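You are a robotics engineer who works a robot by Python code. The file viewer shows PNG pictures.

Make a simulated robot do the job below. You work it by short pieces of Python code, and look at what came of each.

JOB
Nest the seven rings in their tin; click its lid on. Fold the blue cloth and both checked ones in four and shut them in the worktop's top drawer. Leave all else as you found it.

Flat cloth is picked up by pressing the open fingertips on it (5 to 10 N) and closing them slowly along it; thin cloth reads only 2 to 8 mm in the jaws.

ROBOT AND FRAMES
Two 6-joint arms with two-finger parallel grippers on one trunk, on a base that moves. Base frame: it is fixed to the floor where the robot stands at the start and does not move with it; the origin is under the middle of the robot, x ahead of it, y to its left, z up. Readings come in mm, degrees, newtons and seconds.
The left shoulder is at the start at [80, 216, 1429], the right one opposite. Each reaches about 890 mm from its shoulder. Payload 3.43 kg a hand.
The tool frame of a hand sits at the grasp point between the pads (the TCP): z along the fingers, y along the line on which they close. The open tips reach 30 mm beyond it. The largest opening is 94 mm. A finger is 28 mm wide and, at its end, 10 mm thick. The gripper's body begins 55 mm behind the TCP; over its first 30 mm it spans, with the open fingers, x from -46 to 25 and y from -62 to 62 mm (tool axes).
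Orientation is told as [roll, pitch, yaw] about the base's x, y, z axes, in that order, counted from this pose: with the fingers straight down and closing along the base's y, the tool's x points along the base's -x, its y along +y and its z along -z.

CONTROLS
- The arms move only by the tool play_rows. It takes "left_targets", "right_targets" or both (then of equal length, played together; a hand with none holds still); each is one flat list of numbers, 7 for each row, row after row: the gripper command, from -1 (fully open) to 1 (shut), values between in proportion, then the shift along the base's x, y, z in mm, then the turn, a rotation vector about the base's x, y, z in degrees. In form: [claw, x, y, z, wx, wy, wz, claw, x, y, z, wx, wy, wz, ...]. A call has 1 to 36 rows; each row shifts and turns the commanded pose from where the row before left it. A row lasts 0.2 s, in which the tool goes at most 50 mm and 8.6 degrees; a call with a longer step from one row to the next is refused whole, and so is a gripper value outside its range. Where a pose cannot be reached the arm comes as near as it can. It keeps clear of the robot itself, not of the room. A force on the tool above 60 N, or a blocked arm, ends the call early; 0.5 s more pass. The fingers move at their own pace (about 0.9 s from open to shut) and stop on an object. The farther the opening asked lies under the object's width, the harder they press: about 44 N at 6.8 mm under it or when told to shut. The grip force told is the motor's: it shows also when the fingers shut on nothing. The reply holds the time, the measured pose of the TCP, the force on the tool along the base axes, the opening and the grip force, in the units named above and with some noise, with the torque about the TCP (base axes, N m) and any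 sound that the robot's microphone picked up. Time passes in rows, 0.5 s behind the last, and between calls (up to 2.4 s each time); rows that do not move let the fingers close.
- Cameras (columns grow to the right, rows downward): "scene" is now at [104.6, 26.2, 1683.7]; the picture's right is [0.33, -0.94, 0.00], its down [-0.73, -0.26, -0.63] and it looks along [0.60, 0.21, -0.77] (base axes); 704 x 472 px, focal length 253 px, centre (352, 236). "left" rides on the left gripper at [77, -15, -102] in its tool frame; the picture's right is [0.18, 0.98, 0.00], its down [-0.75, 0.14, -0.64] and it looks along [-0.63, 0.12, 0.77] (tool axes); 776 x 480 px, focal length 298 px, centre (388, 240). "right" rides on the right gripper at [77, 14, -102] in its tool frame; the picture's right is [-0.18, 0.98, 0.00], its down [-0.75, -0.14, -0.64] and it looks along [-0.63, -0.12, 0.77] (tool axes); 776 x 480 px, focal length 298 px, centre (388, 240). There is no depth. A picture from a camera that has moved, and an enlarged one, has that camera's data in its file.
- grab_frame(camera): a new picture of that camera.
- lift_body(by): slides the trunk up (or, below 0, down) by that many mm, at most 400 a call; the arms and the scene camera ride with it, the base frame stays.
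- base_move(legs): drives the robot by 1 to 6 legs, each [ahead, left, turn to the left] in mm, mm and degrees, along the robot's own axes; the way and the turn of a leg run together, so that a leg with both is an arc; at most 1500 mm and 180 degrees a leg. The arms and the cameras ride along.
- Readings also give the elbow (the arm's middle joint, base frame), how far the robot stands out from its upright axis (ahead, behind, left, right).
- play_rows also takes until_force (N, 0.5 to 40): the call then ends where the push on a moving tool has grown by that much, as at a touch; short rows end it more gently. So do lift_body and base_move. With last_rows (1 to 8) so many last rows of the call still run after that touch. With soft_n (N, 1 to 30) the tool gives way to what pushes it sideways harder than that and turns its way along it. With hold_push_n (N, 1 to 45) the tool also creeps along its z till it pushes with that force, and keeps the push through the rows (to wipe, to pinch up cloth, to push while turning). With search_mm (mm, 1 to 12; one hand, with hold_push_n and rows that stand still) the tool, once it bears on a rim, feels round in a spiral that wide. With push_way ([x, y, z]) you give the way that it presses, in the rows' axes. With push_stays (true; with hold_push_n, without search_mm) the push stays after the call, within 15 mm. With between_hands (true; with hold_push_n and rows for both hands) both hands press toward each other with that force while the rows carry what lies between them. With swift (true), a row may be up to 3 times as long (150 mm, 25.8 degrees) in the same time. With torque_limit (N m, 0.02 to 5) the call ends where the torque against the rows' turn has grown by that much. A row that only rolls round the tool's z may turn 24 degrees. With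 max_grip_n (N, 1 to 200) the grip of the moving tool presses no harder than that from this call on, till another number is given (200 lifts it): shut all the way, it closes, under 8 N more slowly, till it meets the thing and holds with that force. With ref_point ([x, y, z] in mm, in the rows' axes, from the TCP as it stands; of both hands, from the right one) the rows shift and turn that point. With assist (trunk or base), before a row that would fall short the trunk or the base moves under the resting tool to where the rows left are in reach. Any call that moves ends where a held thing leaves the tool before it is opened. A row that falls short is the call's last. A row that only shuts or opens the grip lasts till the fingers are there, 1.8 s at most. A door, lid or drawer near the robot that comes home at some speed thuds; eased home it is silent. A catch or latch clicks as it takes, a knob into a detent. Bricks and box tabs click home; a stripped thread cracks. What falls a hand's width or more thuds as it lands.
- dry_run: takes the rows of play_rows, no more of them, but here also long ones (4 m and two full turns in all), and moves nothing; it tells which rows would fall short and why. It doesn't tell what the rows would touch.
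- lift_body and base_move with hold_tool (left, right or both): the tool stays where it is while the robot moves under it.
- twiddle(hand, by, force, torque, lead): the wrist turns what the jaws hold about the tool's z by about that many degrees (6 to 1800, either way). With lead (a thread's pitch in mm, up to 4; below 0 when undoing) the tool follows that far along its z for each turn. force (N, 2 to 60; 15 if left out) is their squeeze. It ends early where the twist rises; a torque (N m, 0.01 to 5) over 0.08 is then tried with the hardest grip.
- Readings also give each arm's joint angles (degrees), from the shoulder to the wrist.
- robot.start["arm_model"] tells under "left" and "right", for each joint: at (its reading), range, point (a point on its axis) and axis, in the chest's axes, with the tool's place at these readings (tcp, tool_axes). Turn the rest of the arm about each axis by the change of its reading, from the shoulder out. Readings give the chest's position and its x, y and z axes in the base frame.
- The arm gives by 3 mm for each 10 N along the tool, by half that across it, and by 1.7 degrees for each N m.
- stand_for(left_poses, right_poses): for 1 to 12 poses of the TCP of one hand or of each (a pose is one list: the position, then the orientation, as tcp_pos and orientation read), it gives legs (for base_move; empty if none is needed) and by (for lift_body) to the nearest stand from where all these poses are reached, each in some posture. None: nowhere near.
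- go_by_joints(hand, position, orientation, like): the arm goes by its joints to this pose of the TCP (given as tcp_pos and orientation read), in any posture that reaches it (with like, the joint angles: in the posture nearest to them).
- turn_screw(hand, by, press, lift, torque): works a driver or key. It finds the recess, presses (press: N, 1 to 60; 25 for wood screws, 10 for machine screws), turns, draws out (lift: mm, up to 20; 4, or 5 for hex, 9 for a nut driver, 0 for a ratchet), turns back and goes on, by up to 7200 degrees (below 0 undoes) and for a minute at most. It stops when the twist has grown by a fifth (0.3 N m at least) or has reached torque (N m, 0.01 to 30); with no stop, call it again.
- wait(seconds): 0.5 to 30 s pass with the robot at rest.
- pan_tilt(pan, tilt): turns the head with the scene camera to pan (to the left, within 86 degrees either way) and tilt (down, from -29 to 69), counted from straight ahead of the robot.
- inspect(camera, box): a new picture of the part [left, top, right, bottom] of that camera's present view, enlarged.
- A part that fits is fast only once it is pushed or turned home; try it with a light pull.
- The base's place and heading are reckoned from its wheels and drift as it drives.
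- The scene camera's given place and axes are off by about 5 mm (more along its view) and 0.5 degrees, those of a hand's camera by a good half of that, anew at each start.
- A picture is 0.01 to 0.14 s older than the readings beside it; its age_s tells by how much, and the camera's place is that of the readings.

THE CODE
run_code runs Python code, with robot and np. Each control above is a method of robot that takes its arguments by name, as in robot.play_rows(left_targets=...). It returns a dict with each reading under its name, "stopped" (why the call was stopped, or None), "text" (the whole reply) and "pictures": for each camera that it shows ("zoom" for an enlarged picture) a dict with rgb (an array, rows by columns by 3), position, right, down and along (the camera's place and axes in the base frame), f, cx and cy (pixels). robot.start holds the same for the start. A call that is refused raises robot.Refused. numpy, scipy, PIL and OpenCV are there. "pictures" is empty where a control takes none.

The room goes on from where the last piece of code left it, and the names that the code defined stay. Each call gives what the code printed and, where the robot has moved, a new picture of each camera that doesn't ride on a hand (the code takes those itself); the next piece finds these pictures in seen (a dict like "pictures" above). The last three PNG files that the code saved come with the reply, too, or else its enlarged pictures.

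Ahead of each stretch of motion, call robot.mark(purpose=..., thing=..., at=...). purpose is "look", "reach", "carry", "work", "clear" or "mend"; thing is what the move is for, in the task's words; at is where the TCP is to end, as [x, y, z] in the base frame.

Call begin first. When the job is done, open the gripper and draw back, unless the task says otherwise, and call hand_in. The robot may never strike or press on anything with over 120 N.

Request:
begin()

```text
The code runs in /workdir/runs/start0.
time: 0.0
left_tcp_pos: [444.4, 477.3, 984.6]
left_orientation: [0.0, 0.0, 0.0]
left_wrist_force: [0.0, 0.0, 0.0]
left_ft_torque: [0.0, 0.0, 0.0]
left_width: 94.0
left_grasp_force: 0.1
left_joint angles: [35.7, 17.3, 0.0, 96.7, 0.0, -114.0, -35.7]
left_elbow: [196.0, 299.0, 1094.0]
right_tcp_pos: [454.2, 77.2, 888.8]
right_orientation: [0.0, 0.0, 0.0]
right_wrist_force: [0.0, 0.0, 0.0]
right_ft_torque: [0.0, 0.0, 0.0]
right_width: 94.0
right_grasp_force: 0.0
right_joint angles: [-38.0, 19.4, 0.0, 76.2, 0.0, -95.6, 38.1]
right_elbow: [202.0, -120.0, 1100.0]
trunk travel left (down, up): [-761.0, 79.0]
robot x, y, heading: [-1.5, 4.5, -0.1]
stands out: [510.0, 330.0, 540.0, 310.0]
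chest position: [0.3, 0.2, 1429.1]
chest axes: [[1.0, 0.0, -0.0002], [0.0, 1.0, -0.0001], [0.0002, 0.0001, 1.0]]
head pan, tilt: [19.3, 50.6]
at 0 s; pictures: scene
```

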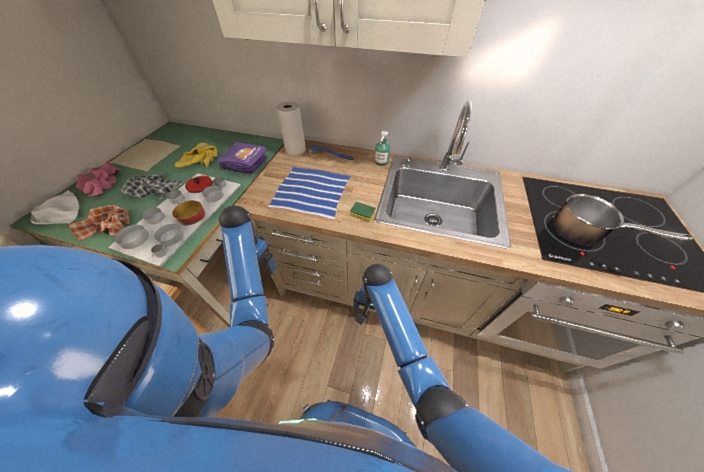

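```python
print(robot.start.keys())
print(robot.start['arm_model'])
from PIL import Image
r=robot.inspect(camera='scene', box=[0,110,290,300])
print(r['text'])
p=r['pictures']['zoom']; print({k:v for k,v in p.items() if k!='rgb'}, p['rgb'].shape)
r=robot.inspect(camera='scene', box=[100,160,250,270])
r=robot.inspect(camera='scene', box=[230,140,400,310])
```

```text
dict_keys(['stopped', 'text', 'time', 'left_tcp_pos', 'left_orientation', 'left_wrist_force', 'left_ft_torque', 'left_width', 'left_grasp_force', 'left_joint angles', 'left_elbow', 'right_tcp_pos', 'right_orientation', 'right_wrist_force', 'right_ft_torque', 'right_width', 'right_grasp_force', 'right_joint angles', 'right_elbow', 'trunk travel left (down, up)', 'robot x, y, heading', 'stands out', 'chest position', 'chest axes', 'head pan, tilt', 'pictures', 'arm_model'])
{'left': {'at': [35.68, 17.32, 0.0, 96.74, 0.0, -114.02, -35.66], 'range': [[-107.0, 107.0], [-66.0, 124.0], [0.0, 0.0], [2.0, 147.0], [-164.0, 164.0], [-115.0, 115.0], [-172.0, 172.0]], 'point': [[79.7, 215.5, 102.1], [79.7, 215.5, 0.3], [106.0, 234.3, -103.5], [196.1, 299.0, -334.7], [283.7, 361.9, -327.1], [443.9, 476.9, -239.0], [443.9, 477.0, -309.0]], 'axis': [[-0.0002, -0.0001, 1.0], [0.5833, -0.8123, 0.0], [0.0, 0.0, 0.0], [0.5833, -0.8123, 0.0], [-0.7417, -0.5325, -0.4079], [0.5833, -0.8123, 0.0], [-0.0007, -0.0005, 1.0]], 'slides': [False, False, False, False, False, False, False], 'tcp': [444.0, 477.0, -444.0], 'tool_axes': [[-1.0, -0.0004, -0.0007], [-0.0004, 1.0, 0.0005], [0.0007, 0.0005, -1.0]]}, 'right': {'at': [-38.05, 19.4, 0.0, 76.24, -0.01, -95.63, 38.05], 'range': [[-107.0, 107.0], [-66.0, 124.0], [0.0, 0.0], [2.0, 147.0], [-164.0, 164.0], [-115.0, 115.0], [-172.0, 172.0]], 'point': [[79.7, -215.8, 102.1], [79.7, -215.8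, 0.2], [108.2, -193.5, -102.3], [202.1, -120.1, -329.3], [284.6, -55.5, -356.2], [453.8, 76.9, -334.9], [453.8, 76.9, -404.9]], 'axis': [[0.0002, 0.0001, -1.0], [0.6163, -0.7875, 0.0], [0.0, 0.0, 0.0], [0.6163, -0.7875, 0.0], [0.7837, 0.6133, 0.0984], [0.6163, -0.7875, 0.0002], [0.0003, 0.0001, -1.0]], 'slides': [False, False, False, False, False, False, False], 'tcp': [453.9, 77.0, -539.9], 'tool_axes': [[-1.0, 0.0001, -0.0003], [0.0001, 1.0, 0.0001], [0.0003, 0.0001, -1.0]]}}
2.43 times; it has an f, cx and cy of its own
{'position': array([ 104.6,   26.2, 1683.7]), 'right': array([ 0.3303, -0.9439,  0.    ]), 'down': array([-0.7297, -0.2554, -0.6342]), 'along': array([ 0.5987,  0.2094, -0.7731]), 'f': 613.8, 'cx': 854.5, 'cy': 311.3, 'age_s': 0.031} (472, 704, 3)
at 0 s; pictures: 002_zoom.png, 003_zoom.png, 004_zoom.png
```

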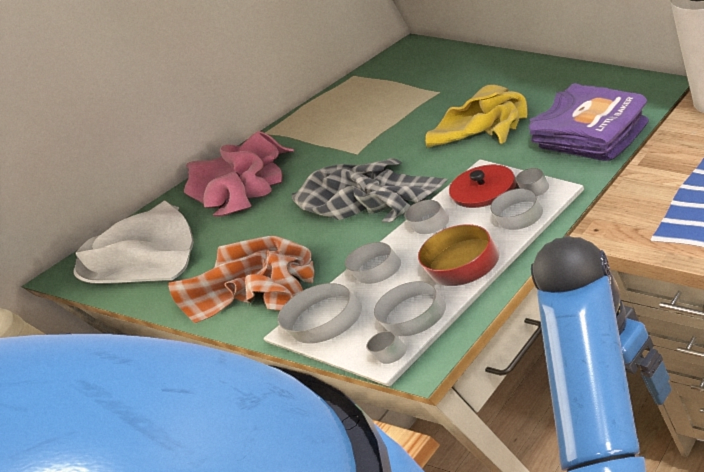

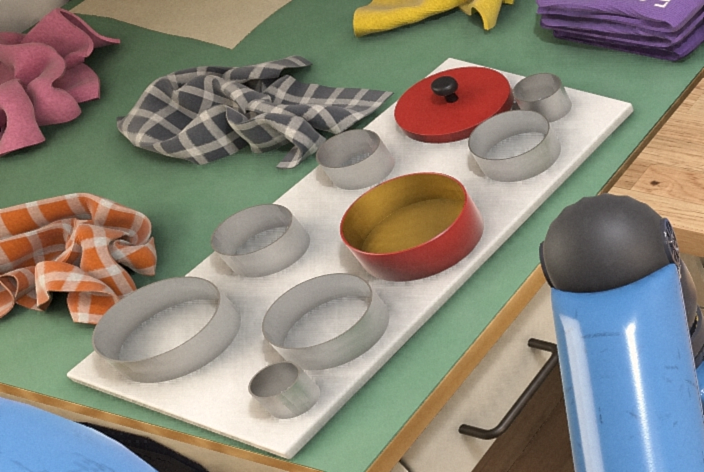

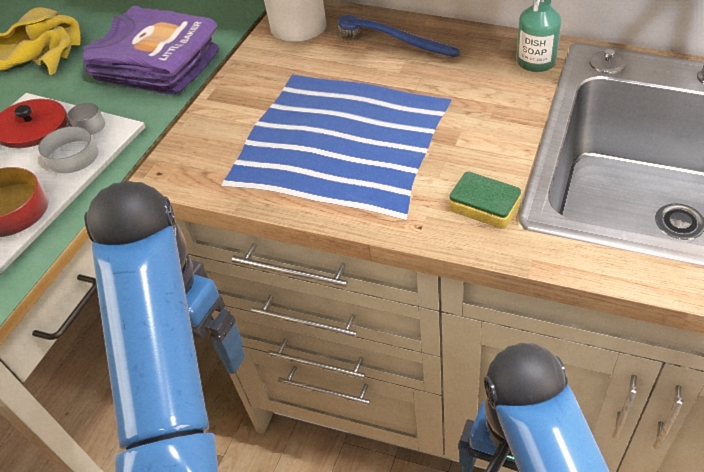

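```python
import numpy as np, cv2
from PIL import Image
from scipy.spatial.transform import Rotation as Rot
S0=robot.grab_frame(camera='scene')['pictures']['scene']
def ray(p,u,v):
    d=np.array(p['along'])+np.array(p['right'])*(u-p['cx'])/p['f']+np.array(p['down'])*(v-p['cy'])/p['f']
    return np.array(p['position'],float), d/np.linalg.norm(d)
def onz(p,u,v,z):
    o,d=ray(p,u,v); return o+d*(z-o[2])/d[2]
def proj(p,P):
    q=np.array(P,float)-np.array(p['position']); z=q@np.array(p['along'])
    return np.stack([p['cx']+p['f']*(q@np.array(p['right']))/z, p['cy']+p['f']*(q@np.array(p['down']))/z],-1)
def tri(*obs):
    A=np.zeros((3,3));b=np.zeros(3)
    for p,u,v in obs:
        o,d=ray(p,u,v); M=np.eye(3)-np.outer(d,d); A+=M;b+=M@o
    X=np.linalg.solve(A,b)
    return X,[np.round(proj(p,X)-[u,v],1) for p,u,v in obs]
def save(p,name,scale=1):
    im=p['rgb'] if isinstance(p,dict) else p
    if scale!=1: im=cv2.resize(im,None,fx=scale,fy=scale,interpolation=cv2.INTER_CUBIC)
    Image.fromarray(im).save(name)
Z0a=robot.inspect(camera='scene', box=[0,110,290,300])['pictures']['zoom']
Z0b=robot.inspect(camera='scene', box=[100,160,250,270])['pictures']['zoom']
Z0c=robot.inspect(camera='scene', box=[230,140,400,310])['pictures']['zoom']
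for c in ['left','right']:
    save(robot.grab_frame(camera=c)['pictures'][c],c+'.png')
robot.mark(purpose='look',thing='table with rings and cloths',at=[444,477,985])
r=robot.pan_tilt(pan=62,tilt=38)
print(r['text'])
```

```text
time: 1.5
left_tcp_pos: [444.4, 477.3, 984.6]
left_orientation: [0.0, 0.0, 0.0]
left_wrist_force: [0.0, 0.0, 0.0]
left_ft_torque: [0.0, 0.01, 0.0]
left_width: 94.0
left_grasp_force: 0.0
left_joint angles: [35.7, 17.3, 0.0, 96.7, 0.0, -114.0, -35.7]
left_elbow: [196.0, 299.0, 1094.0]
right_tcp_pos: [454.2, 77.2, 888.8]
right_orientation: [0.0, 0.0, 0.0]
right_wrist_force: [0.1, -0.1, 0.1]
right_ft_torque: [0.0, 0.01, 0.0]
right_width: 94.0
right_grasp_force: 0.0
right_joint angles: [-38.0, 19.4, 0.0, 76.2, 0.0, -95.6, 38.1]
right_elbow: [202.0, -120.0, 1100.0]
trunk travel left (down, up): [-761.0, 79.0]
robot x, y, heading: [-1.5, 4.5, -0.1]
stands out: [510.0, 330.0, 540.0, 310.0]
chest position: [0.3, 0.2, 1429.1]
chest axes: [[1.0, 0.0, -0.0002], [0.0, 1.0, -0.0001], [0.0002, 0.0001, 1.0]]
head pan, tilt: [61.9, 38.1]
at 2 s; pictures: scene, left.png, right.png
```

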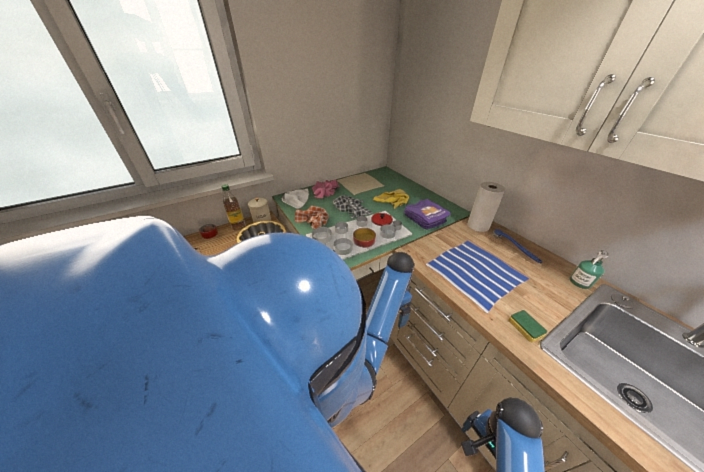

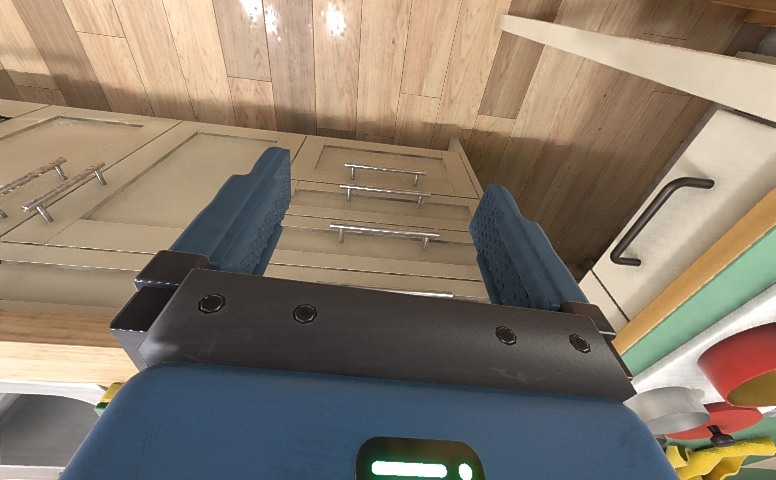

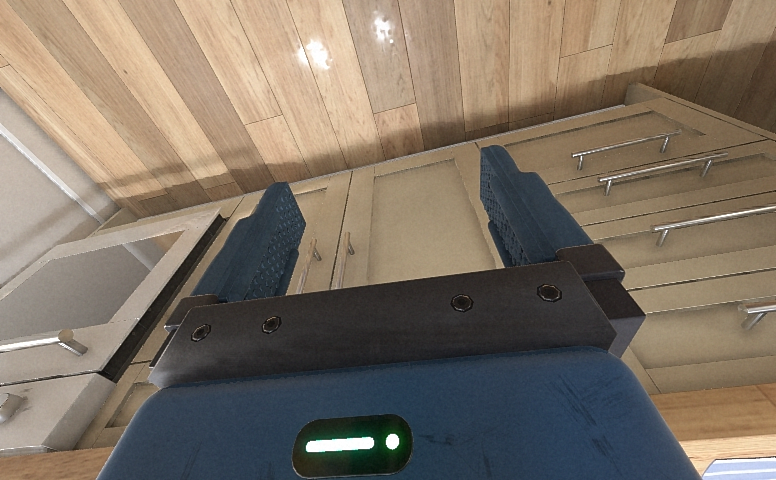

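```python
S1=seen['scene']
print({k:v for k,v in S1.items() if k!='rgb'})
L0=robot.grab_frame(camera='left')['pictures']['left'];R0=robot.grab_frame(camera='right')['pictures']['right']
print({k:v for k,v in L0.items() if k!='rgb'})
Z1a=robot.inspect(camera='scene', box=[265,155,475,295])['pictures']['zoom']
Z1b=robot.inspect(camera='scene', box=[380,210,560,380])['pictures']['zoom']
L0z=robot.inspect(camera='left', box=[560,280,776,480])['pictures']['zoom']
```

```text
{'position': array([  72.3,   78.8, 1702.2]), 'right': array([ 8.821e-01, -4.710e-01, -1.000e-04]), 'down': array([-0.2907, -0.5443, -0.7869]), 'along': array([ 0.3706,  0.6941, -0.6171]), 'f': 252.9, 'cx': 352.0, 'cy': 236.0, 'age_s': 0.032}
{'position': array([ 368. ,  463.9, 1087. ]), 'right': array([-0.1853,  0.9826,  0.0014]), 'down': array([0.7542, 0.1413, 0.6413]), 'along': array([ 0.63  ,  0.1198, -0.7673]), 'f': 298.4, 'cx': 388.0, 'cy': 240.0, 'age_s': 0.04}
at 2 s; pictures: 015_zoom.png, 016_zoom.png, 017_zoom.png
```

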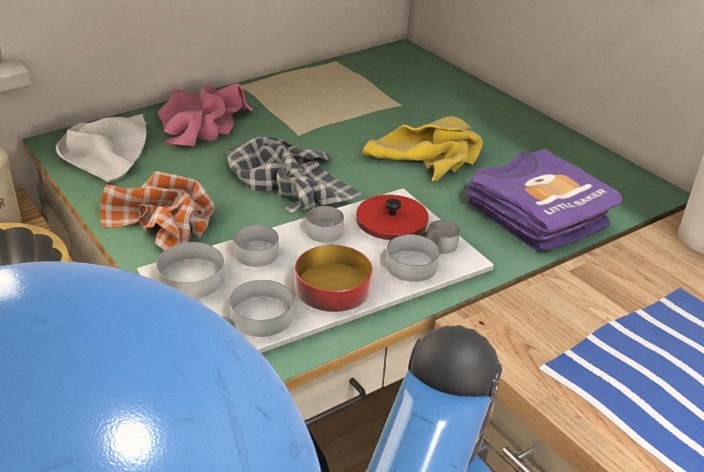

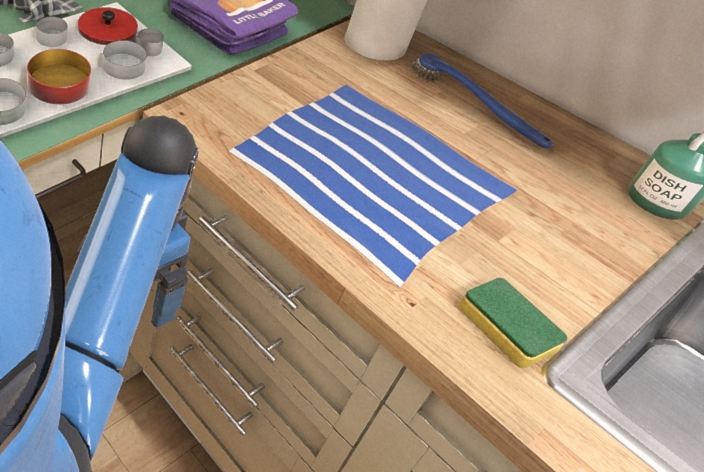

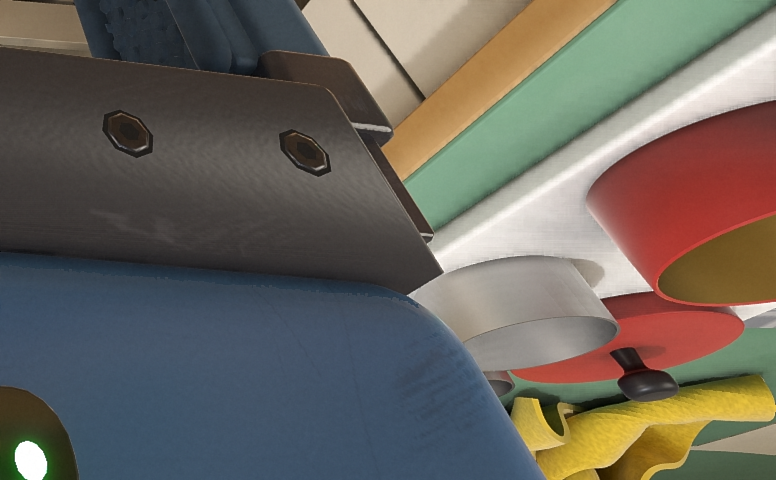

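```python
print('knob',tri((Z0b,444,85),(Z1a,393,204),(L0z,648,386)))
print('tabledrawer handle', tri((Z0b,463,431),(L0,712,184)), tri((Z0b,530,342),(L0,638,262)))
# 2nd handle
print('h2 right end',tri((Z0c,356,334),(Z1b,275,359),(L0,329,226),(R0,652,229)))
print('h2 left end',tri((Z0c,252,310),(L0,439,236)))
print('h1 right end',tri((Z0c,346,283),(Z1b,296,305),(R0,742,309)))
print('h3 right end',tri((Z0c,364,375),(Z1b,257,406),(L0,339,185),(R0,599,180)))
print('h4 right end',tri((Z0c,369,401),(Z1b,244,433),(L0,344,165),(R0,571,156)))
print('cloth c',tri((Z0c,222,184),(Z1b,229,150)),tri((Z0c,407,219),(Z1b,401,286)),tri((Z0c,452,99),(Z1b,516,189)),tri((Z0c,292,74),(Z1b,345,85)))
for z in [860,880,900,920]:
    print(z,[onz(Z0c,u,v,z).round() for u,v in [(222,184),(407,219),(452,99),(292,74)]])
    print('  table',[onz(Z0a,u,v,z).round() for u,v in [(23,288),(436,402),(688,77),(410,35)]])
```

```text
knob (array([ 752.78007722, 1009.02037948,  948.83246923]), [array([1.2, 0.3]), array([-0.4, -0.3]), array([0.3, 0.3])])
tabledrawer handle (array([445.2273792 , 789.87026653, 835.52400609]), [array([ 1.1, -4.5]), array([ 1. , -4.6])]) (array([550.17706063, 794.56060198, 838.13995173]), [array([ 1.5, -1. ]), array([ 1.3, -0.8])])
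h2 right end (array([706.79029709, 419.32403225, 650.83544715]), [array([ 1.3, -2.3]), array([-0.3, -0.1]), array([ 0.1, -2.8]), array([1.2, 0.5])])
h2 left end (array([685.2163904 , 616.77639488, 662.00539461]), [array([-0.8, -2.6]), array([-1.2, -2.4])])
h1 right end (array([709.75591129, 423.16841071, 788.95455622]), [array([ 0.8, -1.4]), array([-1.2,  0.9]), array([ 0.5, -0.2])])
h3 right end (array([705.66540388, 418.78915173, 507.02675475]), [array([ 1.4, -0.8]), array([-1. , -1.9]), array([-0.3, -1.6]), array([-0.2,  0.3])])
h4 right end (array([707.29374278, 419.61270302, 401.72515739]), [array([ 1.4, -1. ]), array([ 0.6, -1. ]), array([ 0.4, -2.1]), array([0.6, 0.3])])
cloth c (array([733.03199697, 629.7792726 , 920.4249457 ]), [array([ 0. , -0.2]), array([-0. ,  0.1])]) (array([750.59019813, 326.38271884, 931.25236169]), [array([ 0.1, -0.7]), array([-0.4,  0.7])]) (array([1076.97144397,  371.39795461,  901.33788938]), [array([ 0.1, -0.6]), array([-0.4,  0.6])]) (array([1014.70613522,  654.14483801,  928.05065987]), [array([0. , 0.2]), array([ 0.2, -0.2])])
860 [array([783., 677., 860.]), array([810., 354., 860.]), array([1127.,  389.,  860.]), array([1097.,  711.,  860.])]
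  table [array([ 301., 1673.,  860.]), array([357., 801., 860.]), array([1326.,  899.,  860.]), array([1267., 1729.,  860.])]
880 [array([766., 662., 880.]), array([793., 346., 880.]), array([1102.,  380.,  880.]), array([1073.,  694.,  880.])]
  table [array([ 297., 1633.,  880.]), array([351., 782., 880.]), array([1297.,  878.,  880.]), array([1239., 1687.,  880.])]
900 [array([750., 646., 900.]), array([776., 338., 900.]), array([1077.,  372.,  900.]), array([1049.,  678.,  900.])]
  table [array([ 292., 1593.,  900.]), array([345., 763., 900.]), array([1267.,  857.,  900.]), array([1210., 1646.,  900.])]
920 [array([733., 630., 920.]), array([759., 330., 920.]), array([1052.,  363.,  920.]), array([1025.,  661.,  920.])]
  table [array([ 287., 1553.,  920.]), array([339., 744., 920.]), array([1237.,  836.,  920.]), array([1182., 1605.,  920.])]
at 2 s; pictures: none, as the robot has not moved
```

```python
import time
for n,(u,v) in dict(r7=(158,317),r6=(318,310),r1=(275,380),r4=(254,226),r3=(348,148),r5=(510,134),r2=(537,84),tin=(404,211),lid=(453,100)).items():
    print(n,onz(Z0b,u,v,945 if n!='lid' else 925).round())
print('board',[onz(Z0b,u,v,912).round() for u,v in [(67,377),(289,453),(632,104),(447,58)]])
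print('orange',[onz(Z0a,u,v,905).round() for u,v in [(168,283),(195,322),(280,310),(313,270),(260,240)]])
print('grey',[onz(Z0a,u,v,905).round() for u,v in [(293,200),(390,220),(445,180),(400,162),(330,220)]])
print('worktop',[onz(Z0c,u,v,900).round() for u,v in [(135,175),(190,207),(440,258),(700,308),(265,15),(520,228),(570,45),(450,205),(505,228),(300,40),(345,35),(458,55)]])
print('base', [[onz(S0,u,v,z).round() for u,v in [(305,410),(330,402),(370,410),(410,438)]] for z in (250,350,450)])
print('side', [[onz(S1,u,v,z).round() for u,v in [(262,230),(208,232),(235,222),(260,215)]] for z in (750,850)])
robot.inspect(camera='scene', box=[170,170,320,270])
robot.inspect(camera='left', box=[150,100,620,400])
```

```text
r7 [ 407. 1028.  945.]
r6 [461. 900. 945.]
r1 [387. 875. 945.]
r4 [ 523. 1038.  945.]
r3 [ 641. 1037.  945.]
r5 [714. 896. 945.]
r2 [791. 922. 945.]
tin [587. 918. 945.]
lid [ 756. 1015.  925.]
board [array([ 342., 1089.,  912.]), array([344., 841., 912.]), array([827., 841., 912.]), array([ 827., 1091.,  912.])]
orange [array([ 380., 1363.,  905.]), array([ 334., 1237.,  905.]), array([ 398., 1129.,  905.]), array([ 485., 1156.,  905.]), array([ 509., 1310.,  905.])]
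grey [array([ 612., 1350.,  905.]), array([ 629., 1129.,  905.]), array([ 757., 1118.,  905.]), array([ 774., 1247.,  905.]), array([ 592., 1235.,  905.])]
worktop [array([721., 790., 900.]), array([689., 666., 900.]), array([720., 264., 900.]), array([ 753., -105.,  900.]), array([1211.,  824.,  900.]), array([815., 170., 900.]), array([1313.,  211.,  900.]), array([826., 286., 900.]), array([808., 192., 900.]), array([1154.,  715.,  900.]), array([1199.,  639.,  900.]), array([1209.,  406.,  900.])]
base [[array([146., 274., 250.]), array([214., 176., 250.]), array([247., -14., 250.]), array([ 207., -210.,  250.])], [array([143., 257., 350.]), array([207., 165., 350.]), array([237., -11., 350.]), array([ 200., -194.,  350.])], [array([141., 239., 450.]), array([199., 155., 450.]), array([227.,  -8., 450.]), array([ 193., -177.,  450.])]]
side [[array([ 173., 1471.,  750.]), array([-128., 1608.,  750.]), array([  37., 1643.,  750.]), array([ 200., 1650.,  750.])], [array([ 163., 1324.,  850.]), array([-107., 1447.,  850.]), array([  41., 1479.,  850.]), array([ 186., 1485.,  850.])]]
at 2 s; pictures: 018_zoom.png, 019_zoom.png
```

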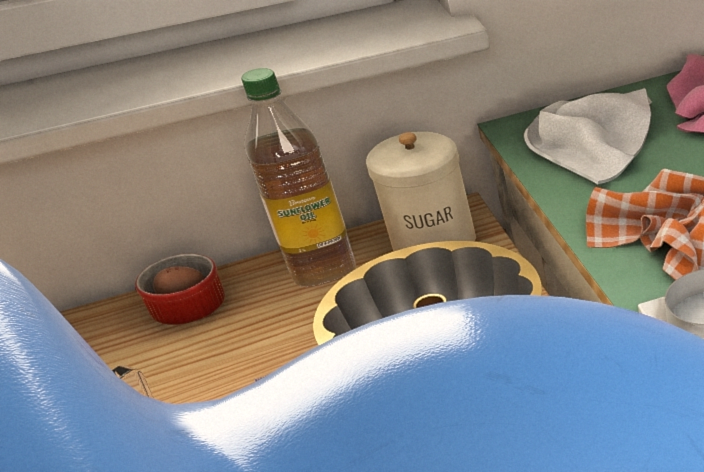

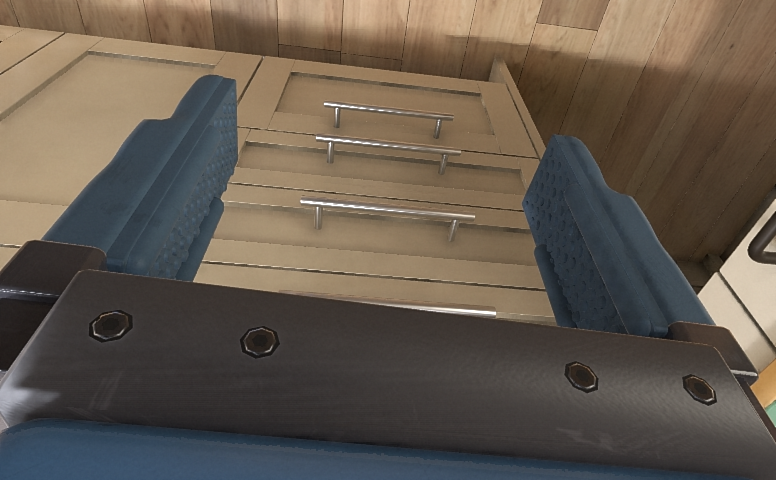

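```python
T_start=time.time()
save(S0['rgb'][370:472,250:450],'a.png',4)
robot.inspect(camera='scene', box=[300,330,520,472])
r=robot.stand_for(right_poses=[[407,1028,960,0,0,90],[790,920,960,0,0,90],[756,1015,960,0,0,90],[387,875,960,0,0,90]])
print(r['text'])
```

```text
legs: [[300.0, 450.0, 0.0], [0.0, 0.0, 90.0]]
by: 0.0
at 2 s; pictures: scene, a.png
```

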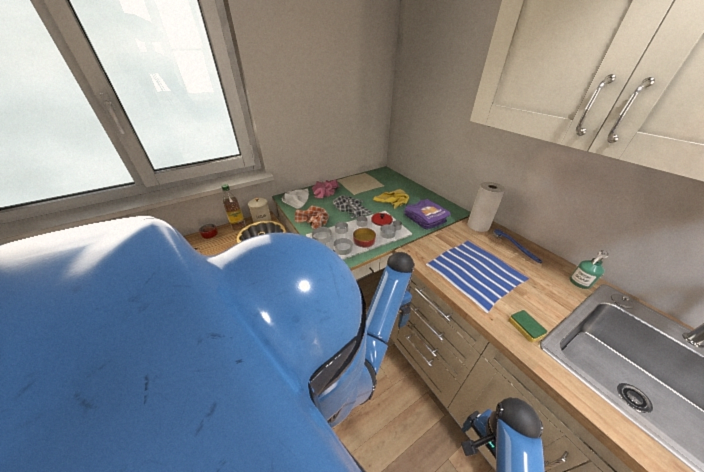

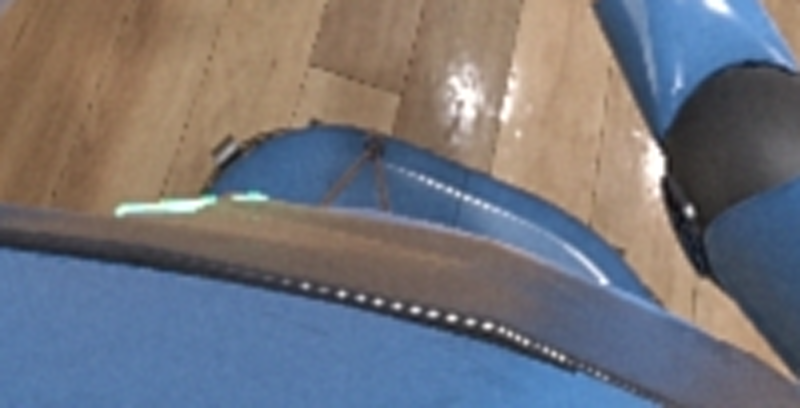

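```python
R0m=np.diag([-1.,1,-1])
def Rof(rpy): return Rot.from_euler('xyz',rpy,degrees=True).as_matrix()@R0m
def rpyof(R): return Rot.from_matrix(R@R0m).as_euler('xyz',degrees=True)
def Rz(a): return Rot.from_euler('z',a,degrees=True).as_matrix()
def Rax(ax,a): ax=np.array(ax,float); return Rot.from_rotvec(ax/np.linalg.norm(ax)*np.radians(a)).as_matrix()
def tool(yaw,tilt=0,tdir=None):
    # fingers down, yawed; then leaned so that the fingers point toward the heading tdir
    R=Rof([0,0,yaw]); tdir=yaw if tdir is None else tdir
    t=np.radians(tdir); return Rax([np.sin(t),-np.cos(t),0],tilt)@R
ST=dict(r); ST.update({k:v for k,v in robot.start.items() if k not in ST})
GR={'left':-1.,'right':-1.}
def G(w): return float(np.clip(1-2*w/94.,-1,1))
def upd(r,show=True):
    for k,v in r.items():
        if k not in('pictures',): ST[k]=v
    if show:
        s='t=%.1f stop=%s'%(r['time'],r['stopped'])
        for h in('left','right'):
            s+='\n %s p=%s o=%s F=%s w=%s g=%s q=%s'%(h[0],np.round(r[h+'_tcp_pos'],1).tolist(),np.round(r[h+'_orientation'],1).tolist(),np.round(r[h+'_wrist_force'],1).tolist(),r[h+'_width'],r[h+'_grasp_force'],np.round(r[h+'_joint angles']).astype(int).tolist())
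        known=('time','left_','right_','trunk travel','robot x','stands out','chest','head pan')
        ex=[l for l in r['text'].split('\n') if not l.startswith(known)]
        if ex: s+='\n  '+' | '.join(ex)
        print(s)
    return r
def pose(h): return np.array(ST[h+'_tcp_pos'],float),Rof(ST[h+'_orientation'])
def mkrows(h,keys,v=45,w=8,start=None):
    # keys: (pos or None, R or None, grip or None, n rows or None)
    p,R=pose(h) if start is None else start; g=GR[h]; rows=[]
    for k in keys:
        k=list(k)+[None]*(4-len(k))
        P=p if k[0] is None else np.array(k[0],float); Q=R if k[1] is None else k[1]; g2=g if k[2] is None else k[2]
        rv=np.degrees(Rot.from_matrix(Q@R.T).as_rotvec())
        n=k[3] or max(1,int(np.ceil(max(np.linalg.norm(P-p)/v,np.linalg.norm(rv)/w)-1e-6)))
        for i in range(n): rows.append([g2,*((P-p)/n),*(rv/n)])
        p,R,g=P,Q,g2
    return np.array(rows)
def pad(a,n): return np.vstack([a]+[[a[-1,0],0,0,0,0,0,0]]*(n-len(a)))
def play(L=None,R=None,dry=False,show=True,**kw):
    a={}
    if L is not None: a['left']=L if isinstance(L,np.ndarray) else mkrows('left',L)
    if R is not None: a['right']=R if isinstance(R,np.ndarray) else mkrows('right',R)
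    n=max(len(x) for x in a.values()); a={h:pad(x,n) for h,x in a.items()}
    if dry:
        r=robot.dry_run(**{h+'_targets':x.ravel().tolist() for h,x in a.items()}); print(n,'rows:',r['text']); return r
    for i in range(0,n,36):
        r=robot.play_rows(**{h+'_targets':x[i:i+36].ravel().tolist() for h,x in a.items()},**kw)
        for h,x in a.items(): GR[h]=float(x[i:i+36][-1,0])
        upd(r,show)
        if r['stopped']: break
    return r
def drive(x,y,hd,**kw):
    x0,y0,h0=ST['robot x, y, heading']; th=np.radians(hd-h0); d=Rz(-h0)[:2,:2]@np.array([x-x0,y-y0])
    if abs(th)>1e-3:
        V=np.array([[np.sin(th),-(1-np.cos(th))],[1-np.cos(th),np.sin(th)]])/th; d=np.linalg.solve(V,d)
    print('leg',d,hd-h0)
    r=upd(robot.base_move(legs=[[float(d[0]),float(d[1]),float(hd-h0)]],**kw)); print(r['robot x, y, heading'],r['stands out']); return r
def cam(c): return robot.grab_frame(camera=c)['pictures'][c]
def zoom(c,box): return robot.inspect(camera=c,box=[int(b) for b in box])['pictures']['zoom']
robot.mark(purpose='reach',thing='rings on the table',at=[600,830,1120])
play(L=[([400,330,1120],None,None,9)],R=[([400,-290,1120],None,None,9)])
```

```text
t=2.3 stop=None
 l p=[442.8, 469.4, 990.6] o=[0.0, 0.0, 0.0] F=[0.4, 0.5, 1.3] w=94.0 g=0.0 q=[35, 17, 0, 99, 0, -115, -35]
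 r p=[448.3, 36.0, 914.0] o=[0.1, 0.0, 0.0] F=[0.1, 0.9, 0.0] w=94.0 g=0.1 q=[-34, 15, 0, 88, 0, -102, 34]
  left hand out of reach, approached as far as the arm can: row 1 (row 1: joint 5 at its end (1 is at the shoulder); short by 13.0 mm and 0.0 degrees) | left joints allow a turn about the tool's z of: [130.0, -200.0] | right joints allow a turn about the tool's z of: [130.0, -200.0]
at 2 s; pictures: scene
```

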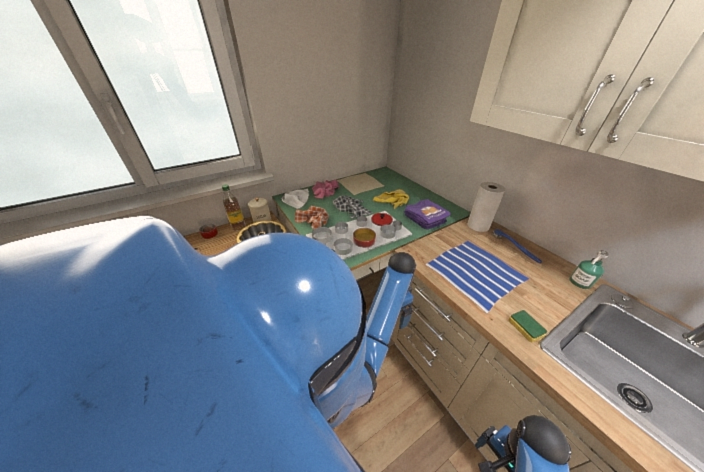

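```python
AM=robot.start['arm_model']
from scipy.optimize import least_squares
IDX=[0,1,3,4,5,6]
def fkc(h,q,pts=False):
    m=AM[h]; R=np.eye(3); t=np.zeros(3); out=[]
    for i in range(7):
        out.append(R@np.array(m['point'][i])+t)
        if i==2: continue
        Ri=Rax(m['axis'][i],q[i]-m['at'][i]); p=np.array(m['point'][i])
        t=R@(p-Ri@p)+t; R=R@Ri
    P=R@np.array(m['tcp'])+t; Q=R@np.array(m['tool_axes']).T
    return (P,Q,out) if pts else (P,Q)
def chest(): return np.array(ST['chest position'],float),np.array(ST['chest axes']).T
def ik(h,P,Q,q0=None,ch=None):
    c,A=chest() if ch is None else (np.array(ch[:3],float),Rz(ch[3]))
    p=A.T@(np.array(P,float)-c); Rt=A.T@Q
    q0=np.array(ST[h+'_joint angles'] if q0 is None else q0,float); rg=np.array(AM[h]['range'])[IDX]
    def full(x): q=np.zeros(7); q[IDX]=x; return q
    def f(x):
        a,b=fkc(h,full(x)); return np.r_[a-p,3*np.degrees(Rot.from_matrix(b@Rt.T).as_rotvec())]
    s=least_squares(f,np.clip(q0[IDX],rg[:,0]+.1,rg[:,1]-.1),bounds=(rg[:,0],rg[:,1]),max_nfev=40)
    q=full(s.x); return q,np.linalg.norm(s.fun),float(np.min(np.minimum(s.x-rg[:,0],rg[:,1]-s.x)))
def chk(h,keys,ch=None,q0=None):
    q=q0; p,R=pose(h)
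    for k in keys:
        p=p if k[0] is None else k[0]; R=R if len(k)<2 or k[1] is None else k[1]
        q,e,m=ik(h,p,R,q,ch); print(h[0],np.round(p).astype(int).tolist(),'q',np.round(q).astype(int).tolist(),'err %.1f margin %.0f'%(e,m))
    return q
print(fkc('right',ST['right_joint angles'])[0]+chest()[0])
upd(robot.lift_body(by=55))
K=[([500,-200,1030],None),([500,-420,1050],None)]
chk('right',K)
r=play(R=K,dry=True)
```

```text
[448.06175961  35.45853408 913.9076312 ]
t=3.6 stop=None
 l p=[442.5, 469.9, 1045.3] o=[0.0, 0.0, 0.0] F=[0.8, 0.2, 0.8] w=94.0 g=0.1 q=[35, 17, 0, 99, 0, -115, -35]
 r p=[447.9, 36.6, 969.2] o=[0.0, 0.0, 0.0] F=[-0.3, 0.7, -0.6] w=94.0 g=0.1 q=[-34, 15, 0, 88, 0, -102, 34]
r [500, -200, 1030] q [-2, 13, 0, 102, 0, -114, 2] err 0.0 margin 1
r [500, -420, 1050] q [26, 21, 0, 94, 0, -114, -26] err 0.0 margin 1
11 rows: every row is in reach
at 4 s; pictures: scene
```

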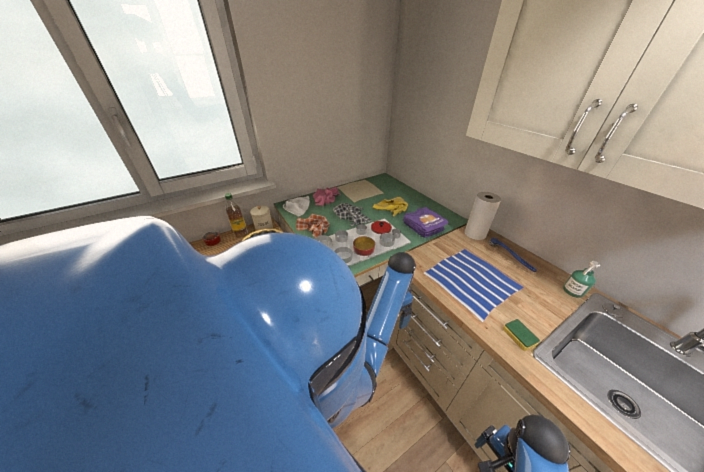

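```python
play(R=[([515,-400,1048],None,None,10)])
drive(330,425,80)
upd(robot.pan_tilt(pan=-15,tilt=52),False)
```

```text
t=6.1 stop=None
 l p=[442.4, 469.6, 1045.2] o=[0.4, -0.2, 0.0] F=[0.8, -0.6, 1.7] w=94.0 g=0.0 q=[35, 16, 0, 99, 0, -115, -35]
 r p=[514.4, -401.2, 1048.7] o=[0.0, 0.0, 0.0] F=[0.4, 1.1, 0.0] w=94.0 g=0.0 q=[23, 21, 0, 92, 0, -114, -23]
  right joints allow a turn about the tool's z of: [190.0, -150.0]
leg [569.38877481 118.9475651 ] 80.1
t=12.0 stop=None
 l p=[-68.5, 924.6, 1045.8] o=[0.4, -0.3, 80.7] F=[-1.1, 0.6, 0.5] w=94.0 g=0.2 q=[35, 16, 0, 99, 0, -115, -35]
 r p=[802.0, 855.1, 1048.5] o=[0.0, 0.0, 80.7] F=[0.9, 0.4, 0.3] w=94.0 g=0.0 q=[23, 21, 0, 92, 0, -114, -23]
  cut short: leg 1
[324.4, 410.1, 80.7] [560.0, 380.0, 530.0, 460.0]
at 14 s; pictures: scene
```

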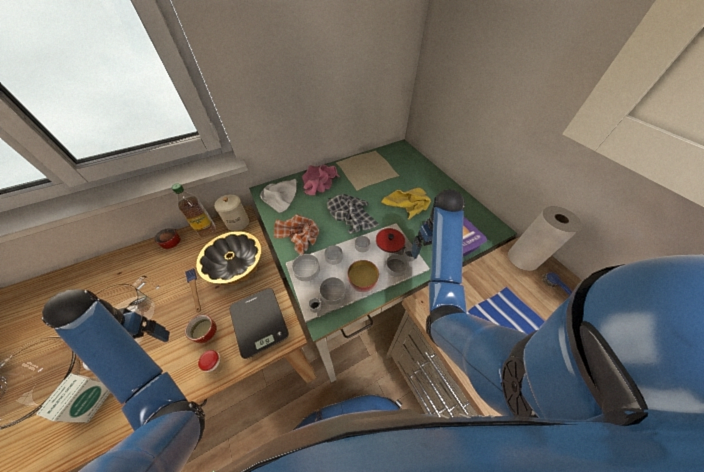

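```python
print(ST['text'])
S2=seen['scene']
Z2a=zoom('scene',[280,215,440,322])
Z2b=zoom('scene',[255,160,435,280])
R2=cam('right'); save(R2,'a.png'); save(Z2a,'b.png',2); save(Z2b,'c.png',1.5)
```

```text
time: 13.9
left_tcp_pos: [-68.9, 925.3, 1045.4]
left_orientation: [0.4, -0.2, 80.7]
left_wrist_force: [-1.0, -0.2, 0.7]
left_ft_torque: [0.08, -0.09, -0.11]
left_width: 94.0
left_grasp_force: 0.1
left_joint angles: [34.9, 16.5, 0.0, 99.1, -0.2, -115.1, -35.0]
left_elbow: [63.0, 651.0, 1147.0]
right_tcp_pos: [801.5, 855.8, 1048.4]
right_orientation: [0.0, 0.0, 80.7]
right_wrist_force: [0.7, 0.5, 0.6]
right_ft_torque: [-0.03, -0.01, 0.07]
right_width: 94.0
right_grasp_force: 0.1
right_joint angles: [23.1, 21.4, 0.0, 92.2, 0.0, -113.7, -23.1]
right_elbow: [638.0, 597.0, 1160.0]
trunk travel left (down, up): [-816.0, 24.0]
robot x, y, heading: [324.4, 410.3, 80.7]
stands out: [570.0, 380.0, 530.0, 460.0]
chest position: [322.7, 412.9, 1484.0]
chest axes: [[0.162, 0.9868, -0.0002], [-0.9868, 0.162, 0.0], [0.0, 0.0002, 1.0]]
head pan, tilt: [-14.9, 52.1]
at 14 s; pictures: a.png, b.png, c.png
```

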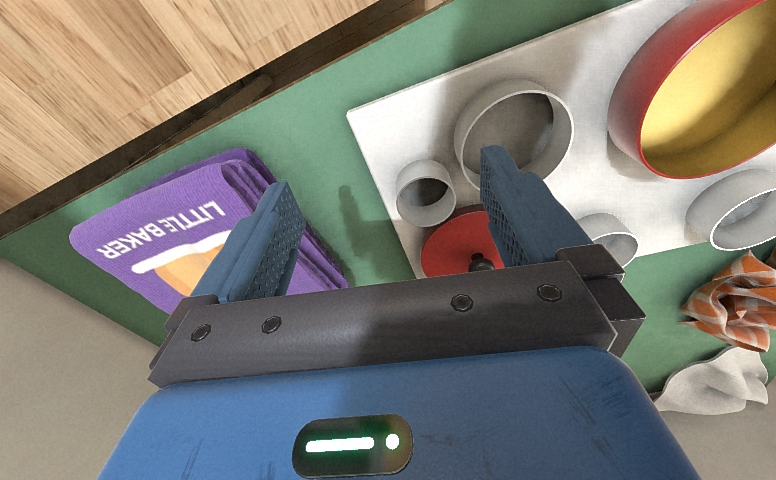

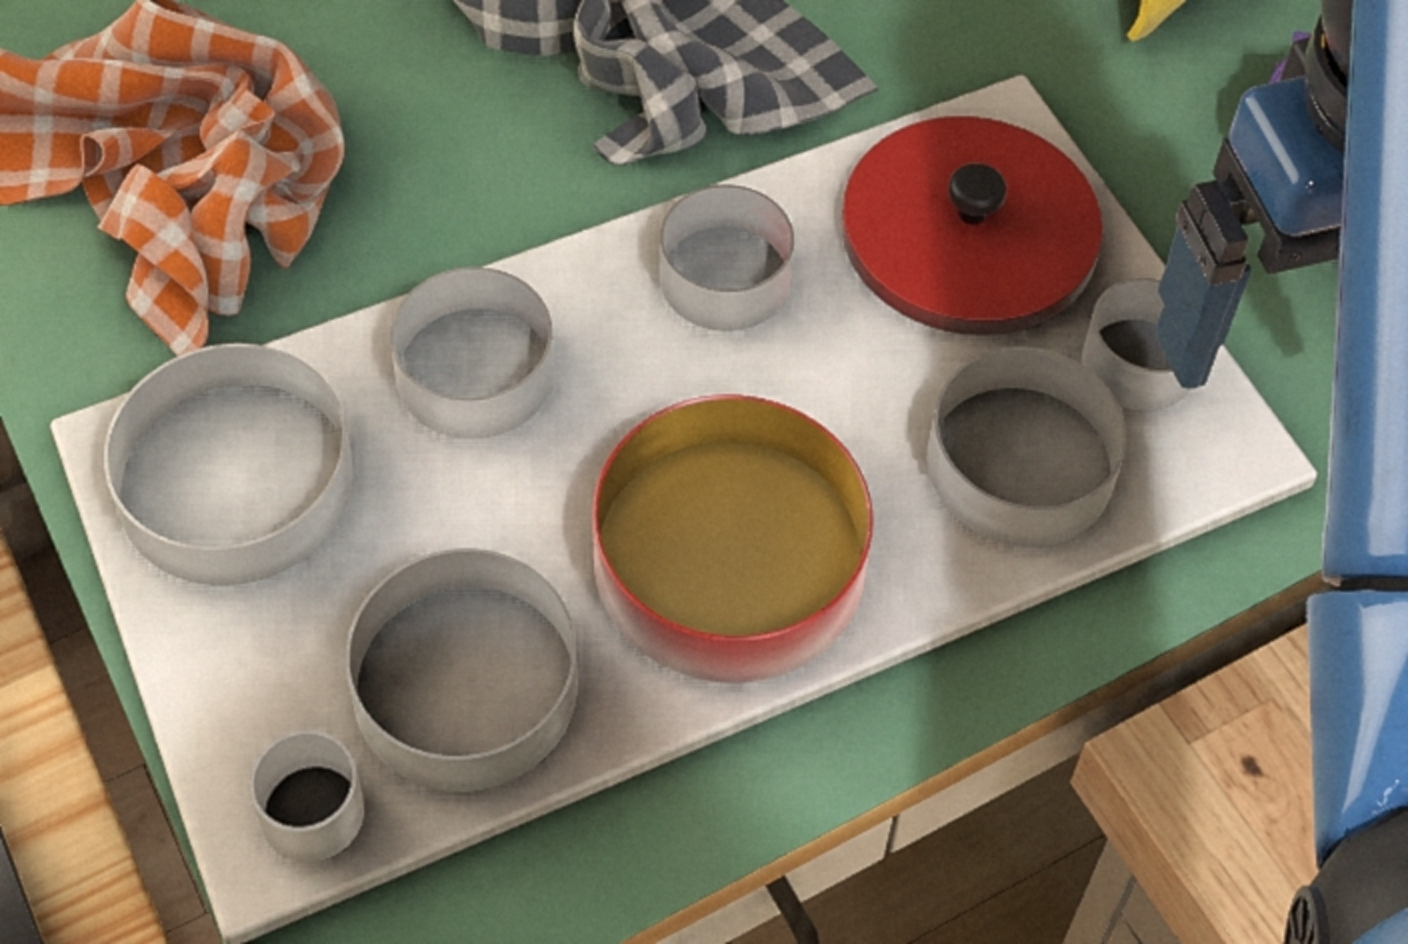

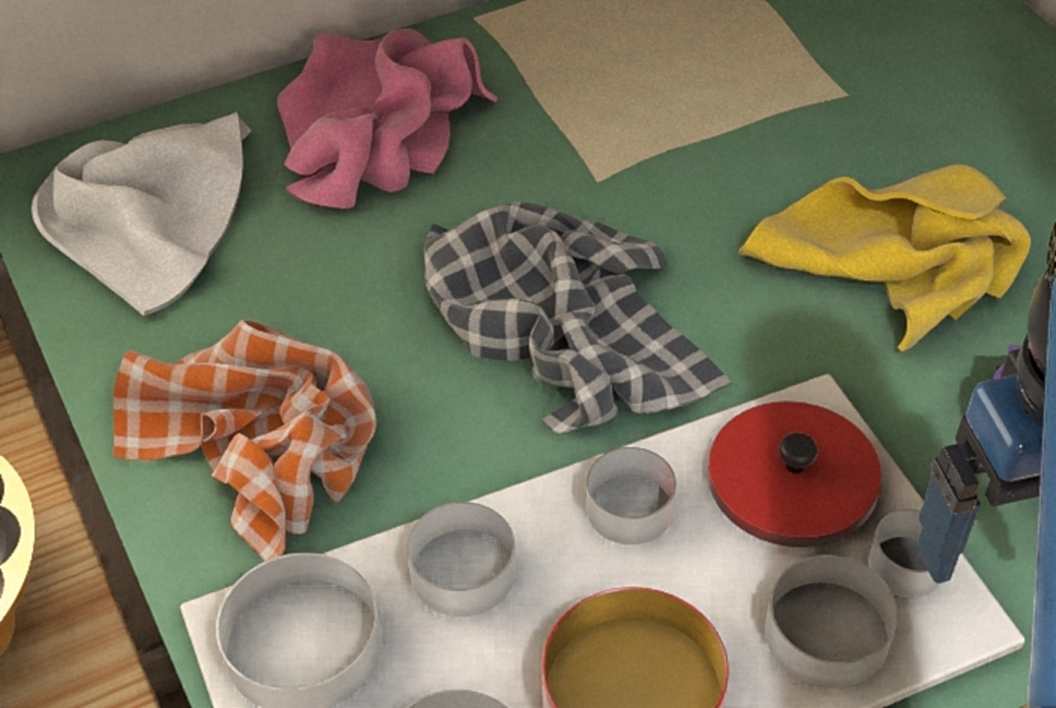

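```python
print('board corner',tri((Z2a,1314/2,472/2),(R2,348,112)))
print('knob',tri((Z2a,977/2,190/2),(R2,482,266)))
def circ(c,r,n=90):
    a=np.linspace(0,2*np.pi,n,endpoint=False); return np.array(c)+r*np.stack([np.cos(a),np.sin(a),0*a],1)
def fitc(obs,x0,fixz=None):
    def f(x):
        z=x[2] if fixz is None else fixz
        return np.concatenate([[np.linalg.norm(onz(p,u,v,z)[:2]-x[:2])-x[3] for u,v in pts] for p,pts in obs]+[[1e-4*(x[2]-x0[2])]])
    s=least_squares(f,np.array(x0,float)); x=s.x
    if fixz is not None: x[2]=fixz
    return x.round(1),np.abs(s.fun).max().round(1)
h2=lambda L:[(u/2,v/2) for u,v in L]
tinS=h2([(595,518),(733,396),(872,516),(735,638),(636,598),(830,598),(640,427),(828,428)])
print('tin',fitc([(Z2a,tinS),(R2,[(639,143),(650,167),(680,177),(720,171),(770,145),(655,96),(690,50),(735,14)])],[587,918,950,58]))
r5S=h2([(936,425),(1028,349),(1124,430),(1030,509),(962,482),(1098,485),(965,371),(1095,372)])
print('r5',fitc([(Z2a,r5S),(R2,[(462,150),(520,92),(573,128),(561,162),(480,115),(555,98),(472,177)])],[714,896,940,40]))
```

```text
board corner (array([830.12341261, 841.6731629 , 902.3321197 ]), [array([0.1, 0.1]), array([0.2, 0.2])])
knob (array([ 758.02804151, 1016.04764303,  935.26296346]), [array([ 0.1, -0.5]), array([ 0.1, -0.4])])
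tin (array([581. , 907.7, 945.8,  55.8]), np.float64(2.4))
r5 (array([715.3, 897.6, 935.1,  39. ]), np.float64(2.8))
at 14 s; pictures: none, as the robot has not moved
```

```python
ZA=zoom('scene',[283,240,363,320]); ZB=zoom('scene',[345,220,425,300]); RZ=zoom('right',[380,0,776,290])
print(ZA['rgb'].shape,ZA['f'],RZ['f'])
save(ZA,'a.png',2); save(ZB,'b.png',2); save(RZ,'c.png',2)
```

```text
(472, 704, 3) 1491.8 493.9
at 14 s; pictures: a.png, b.png, c.png
```

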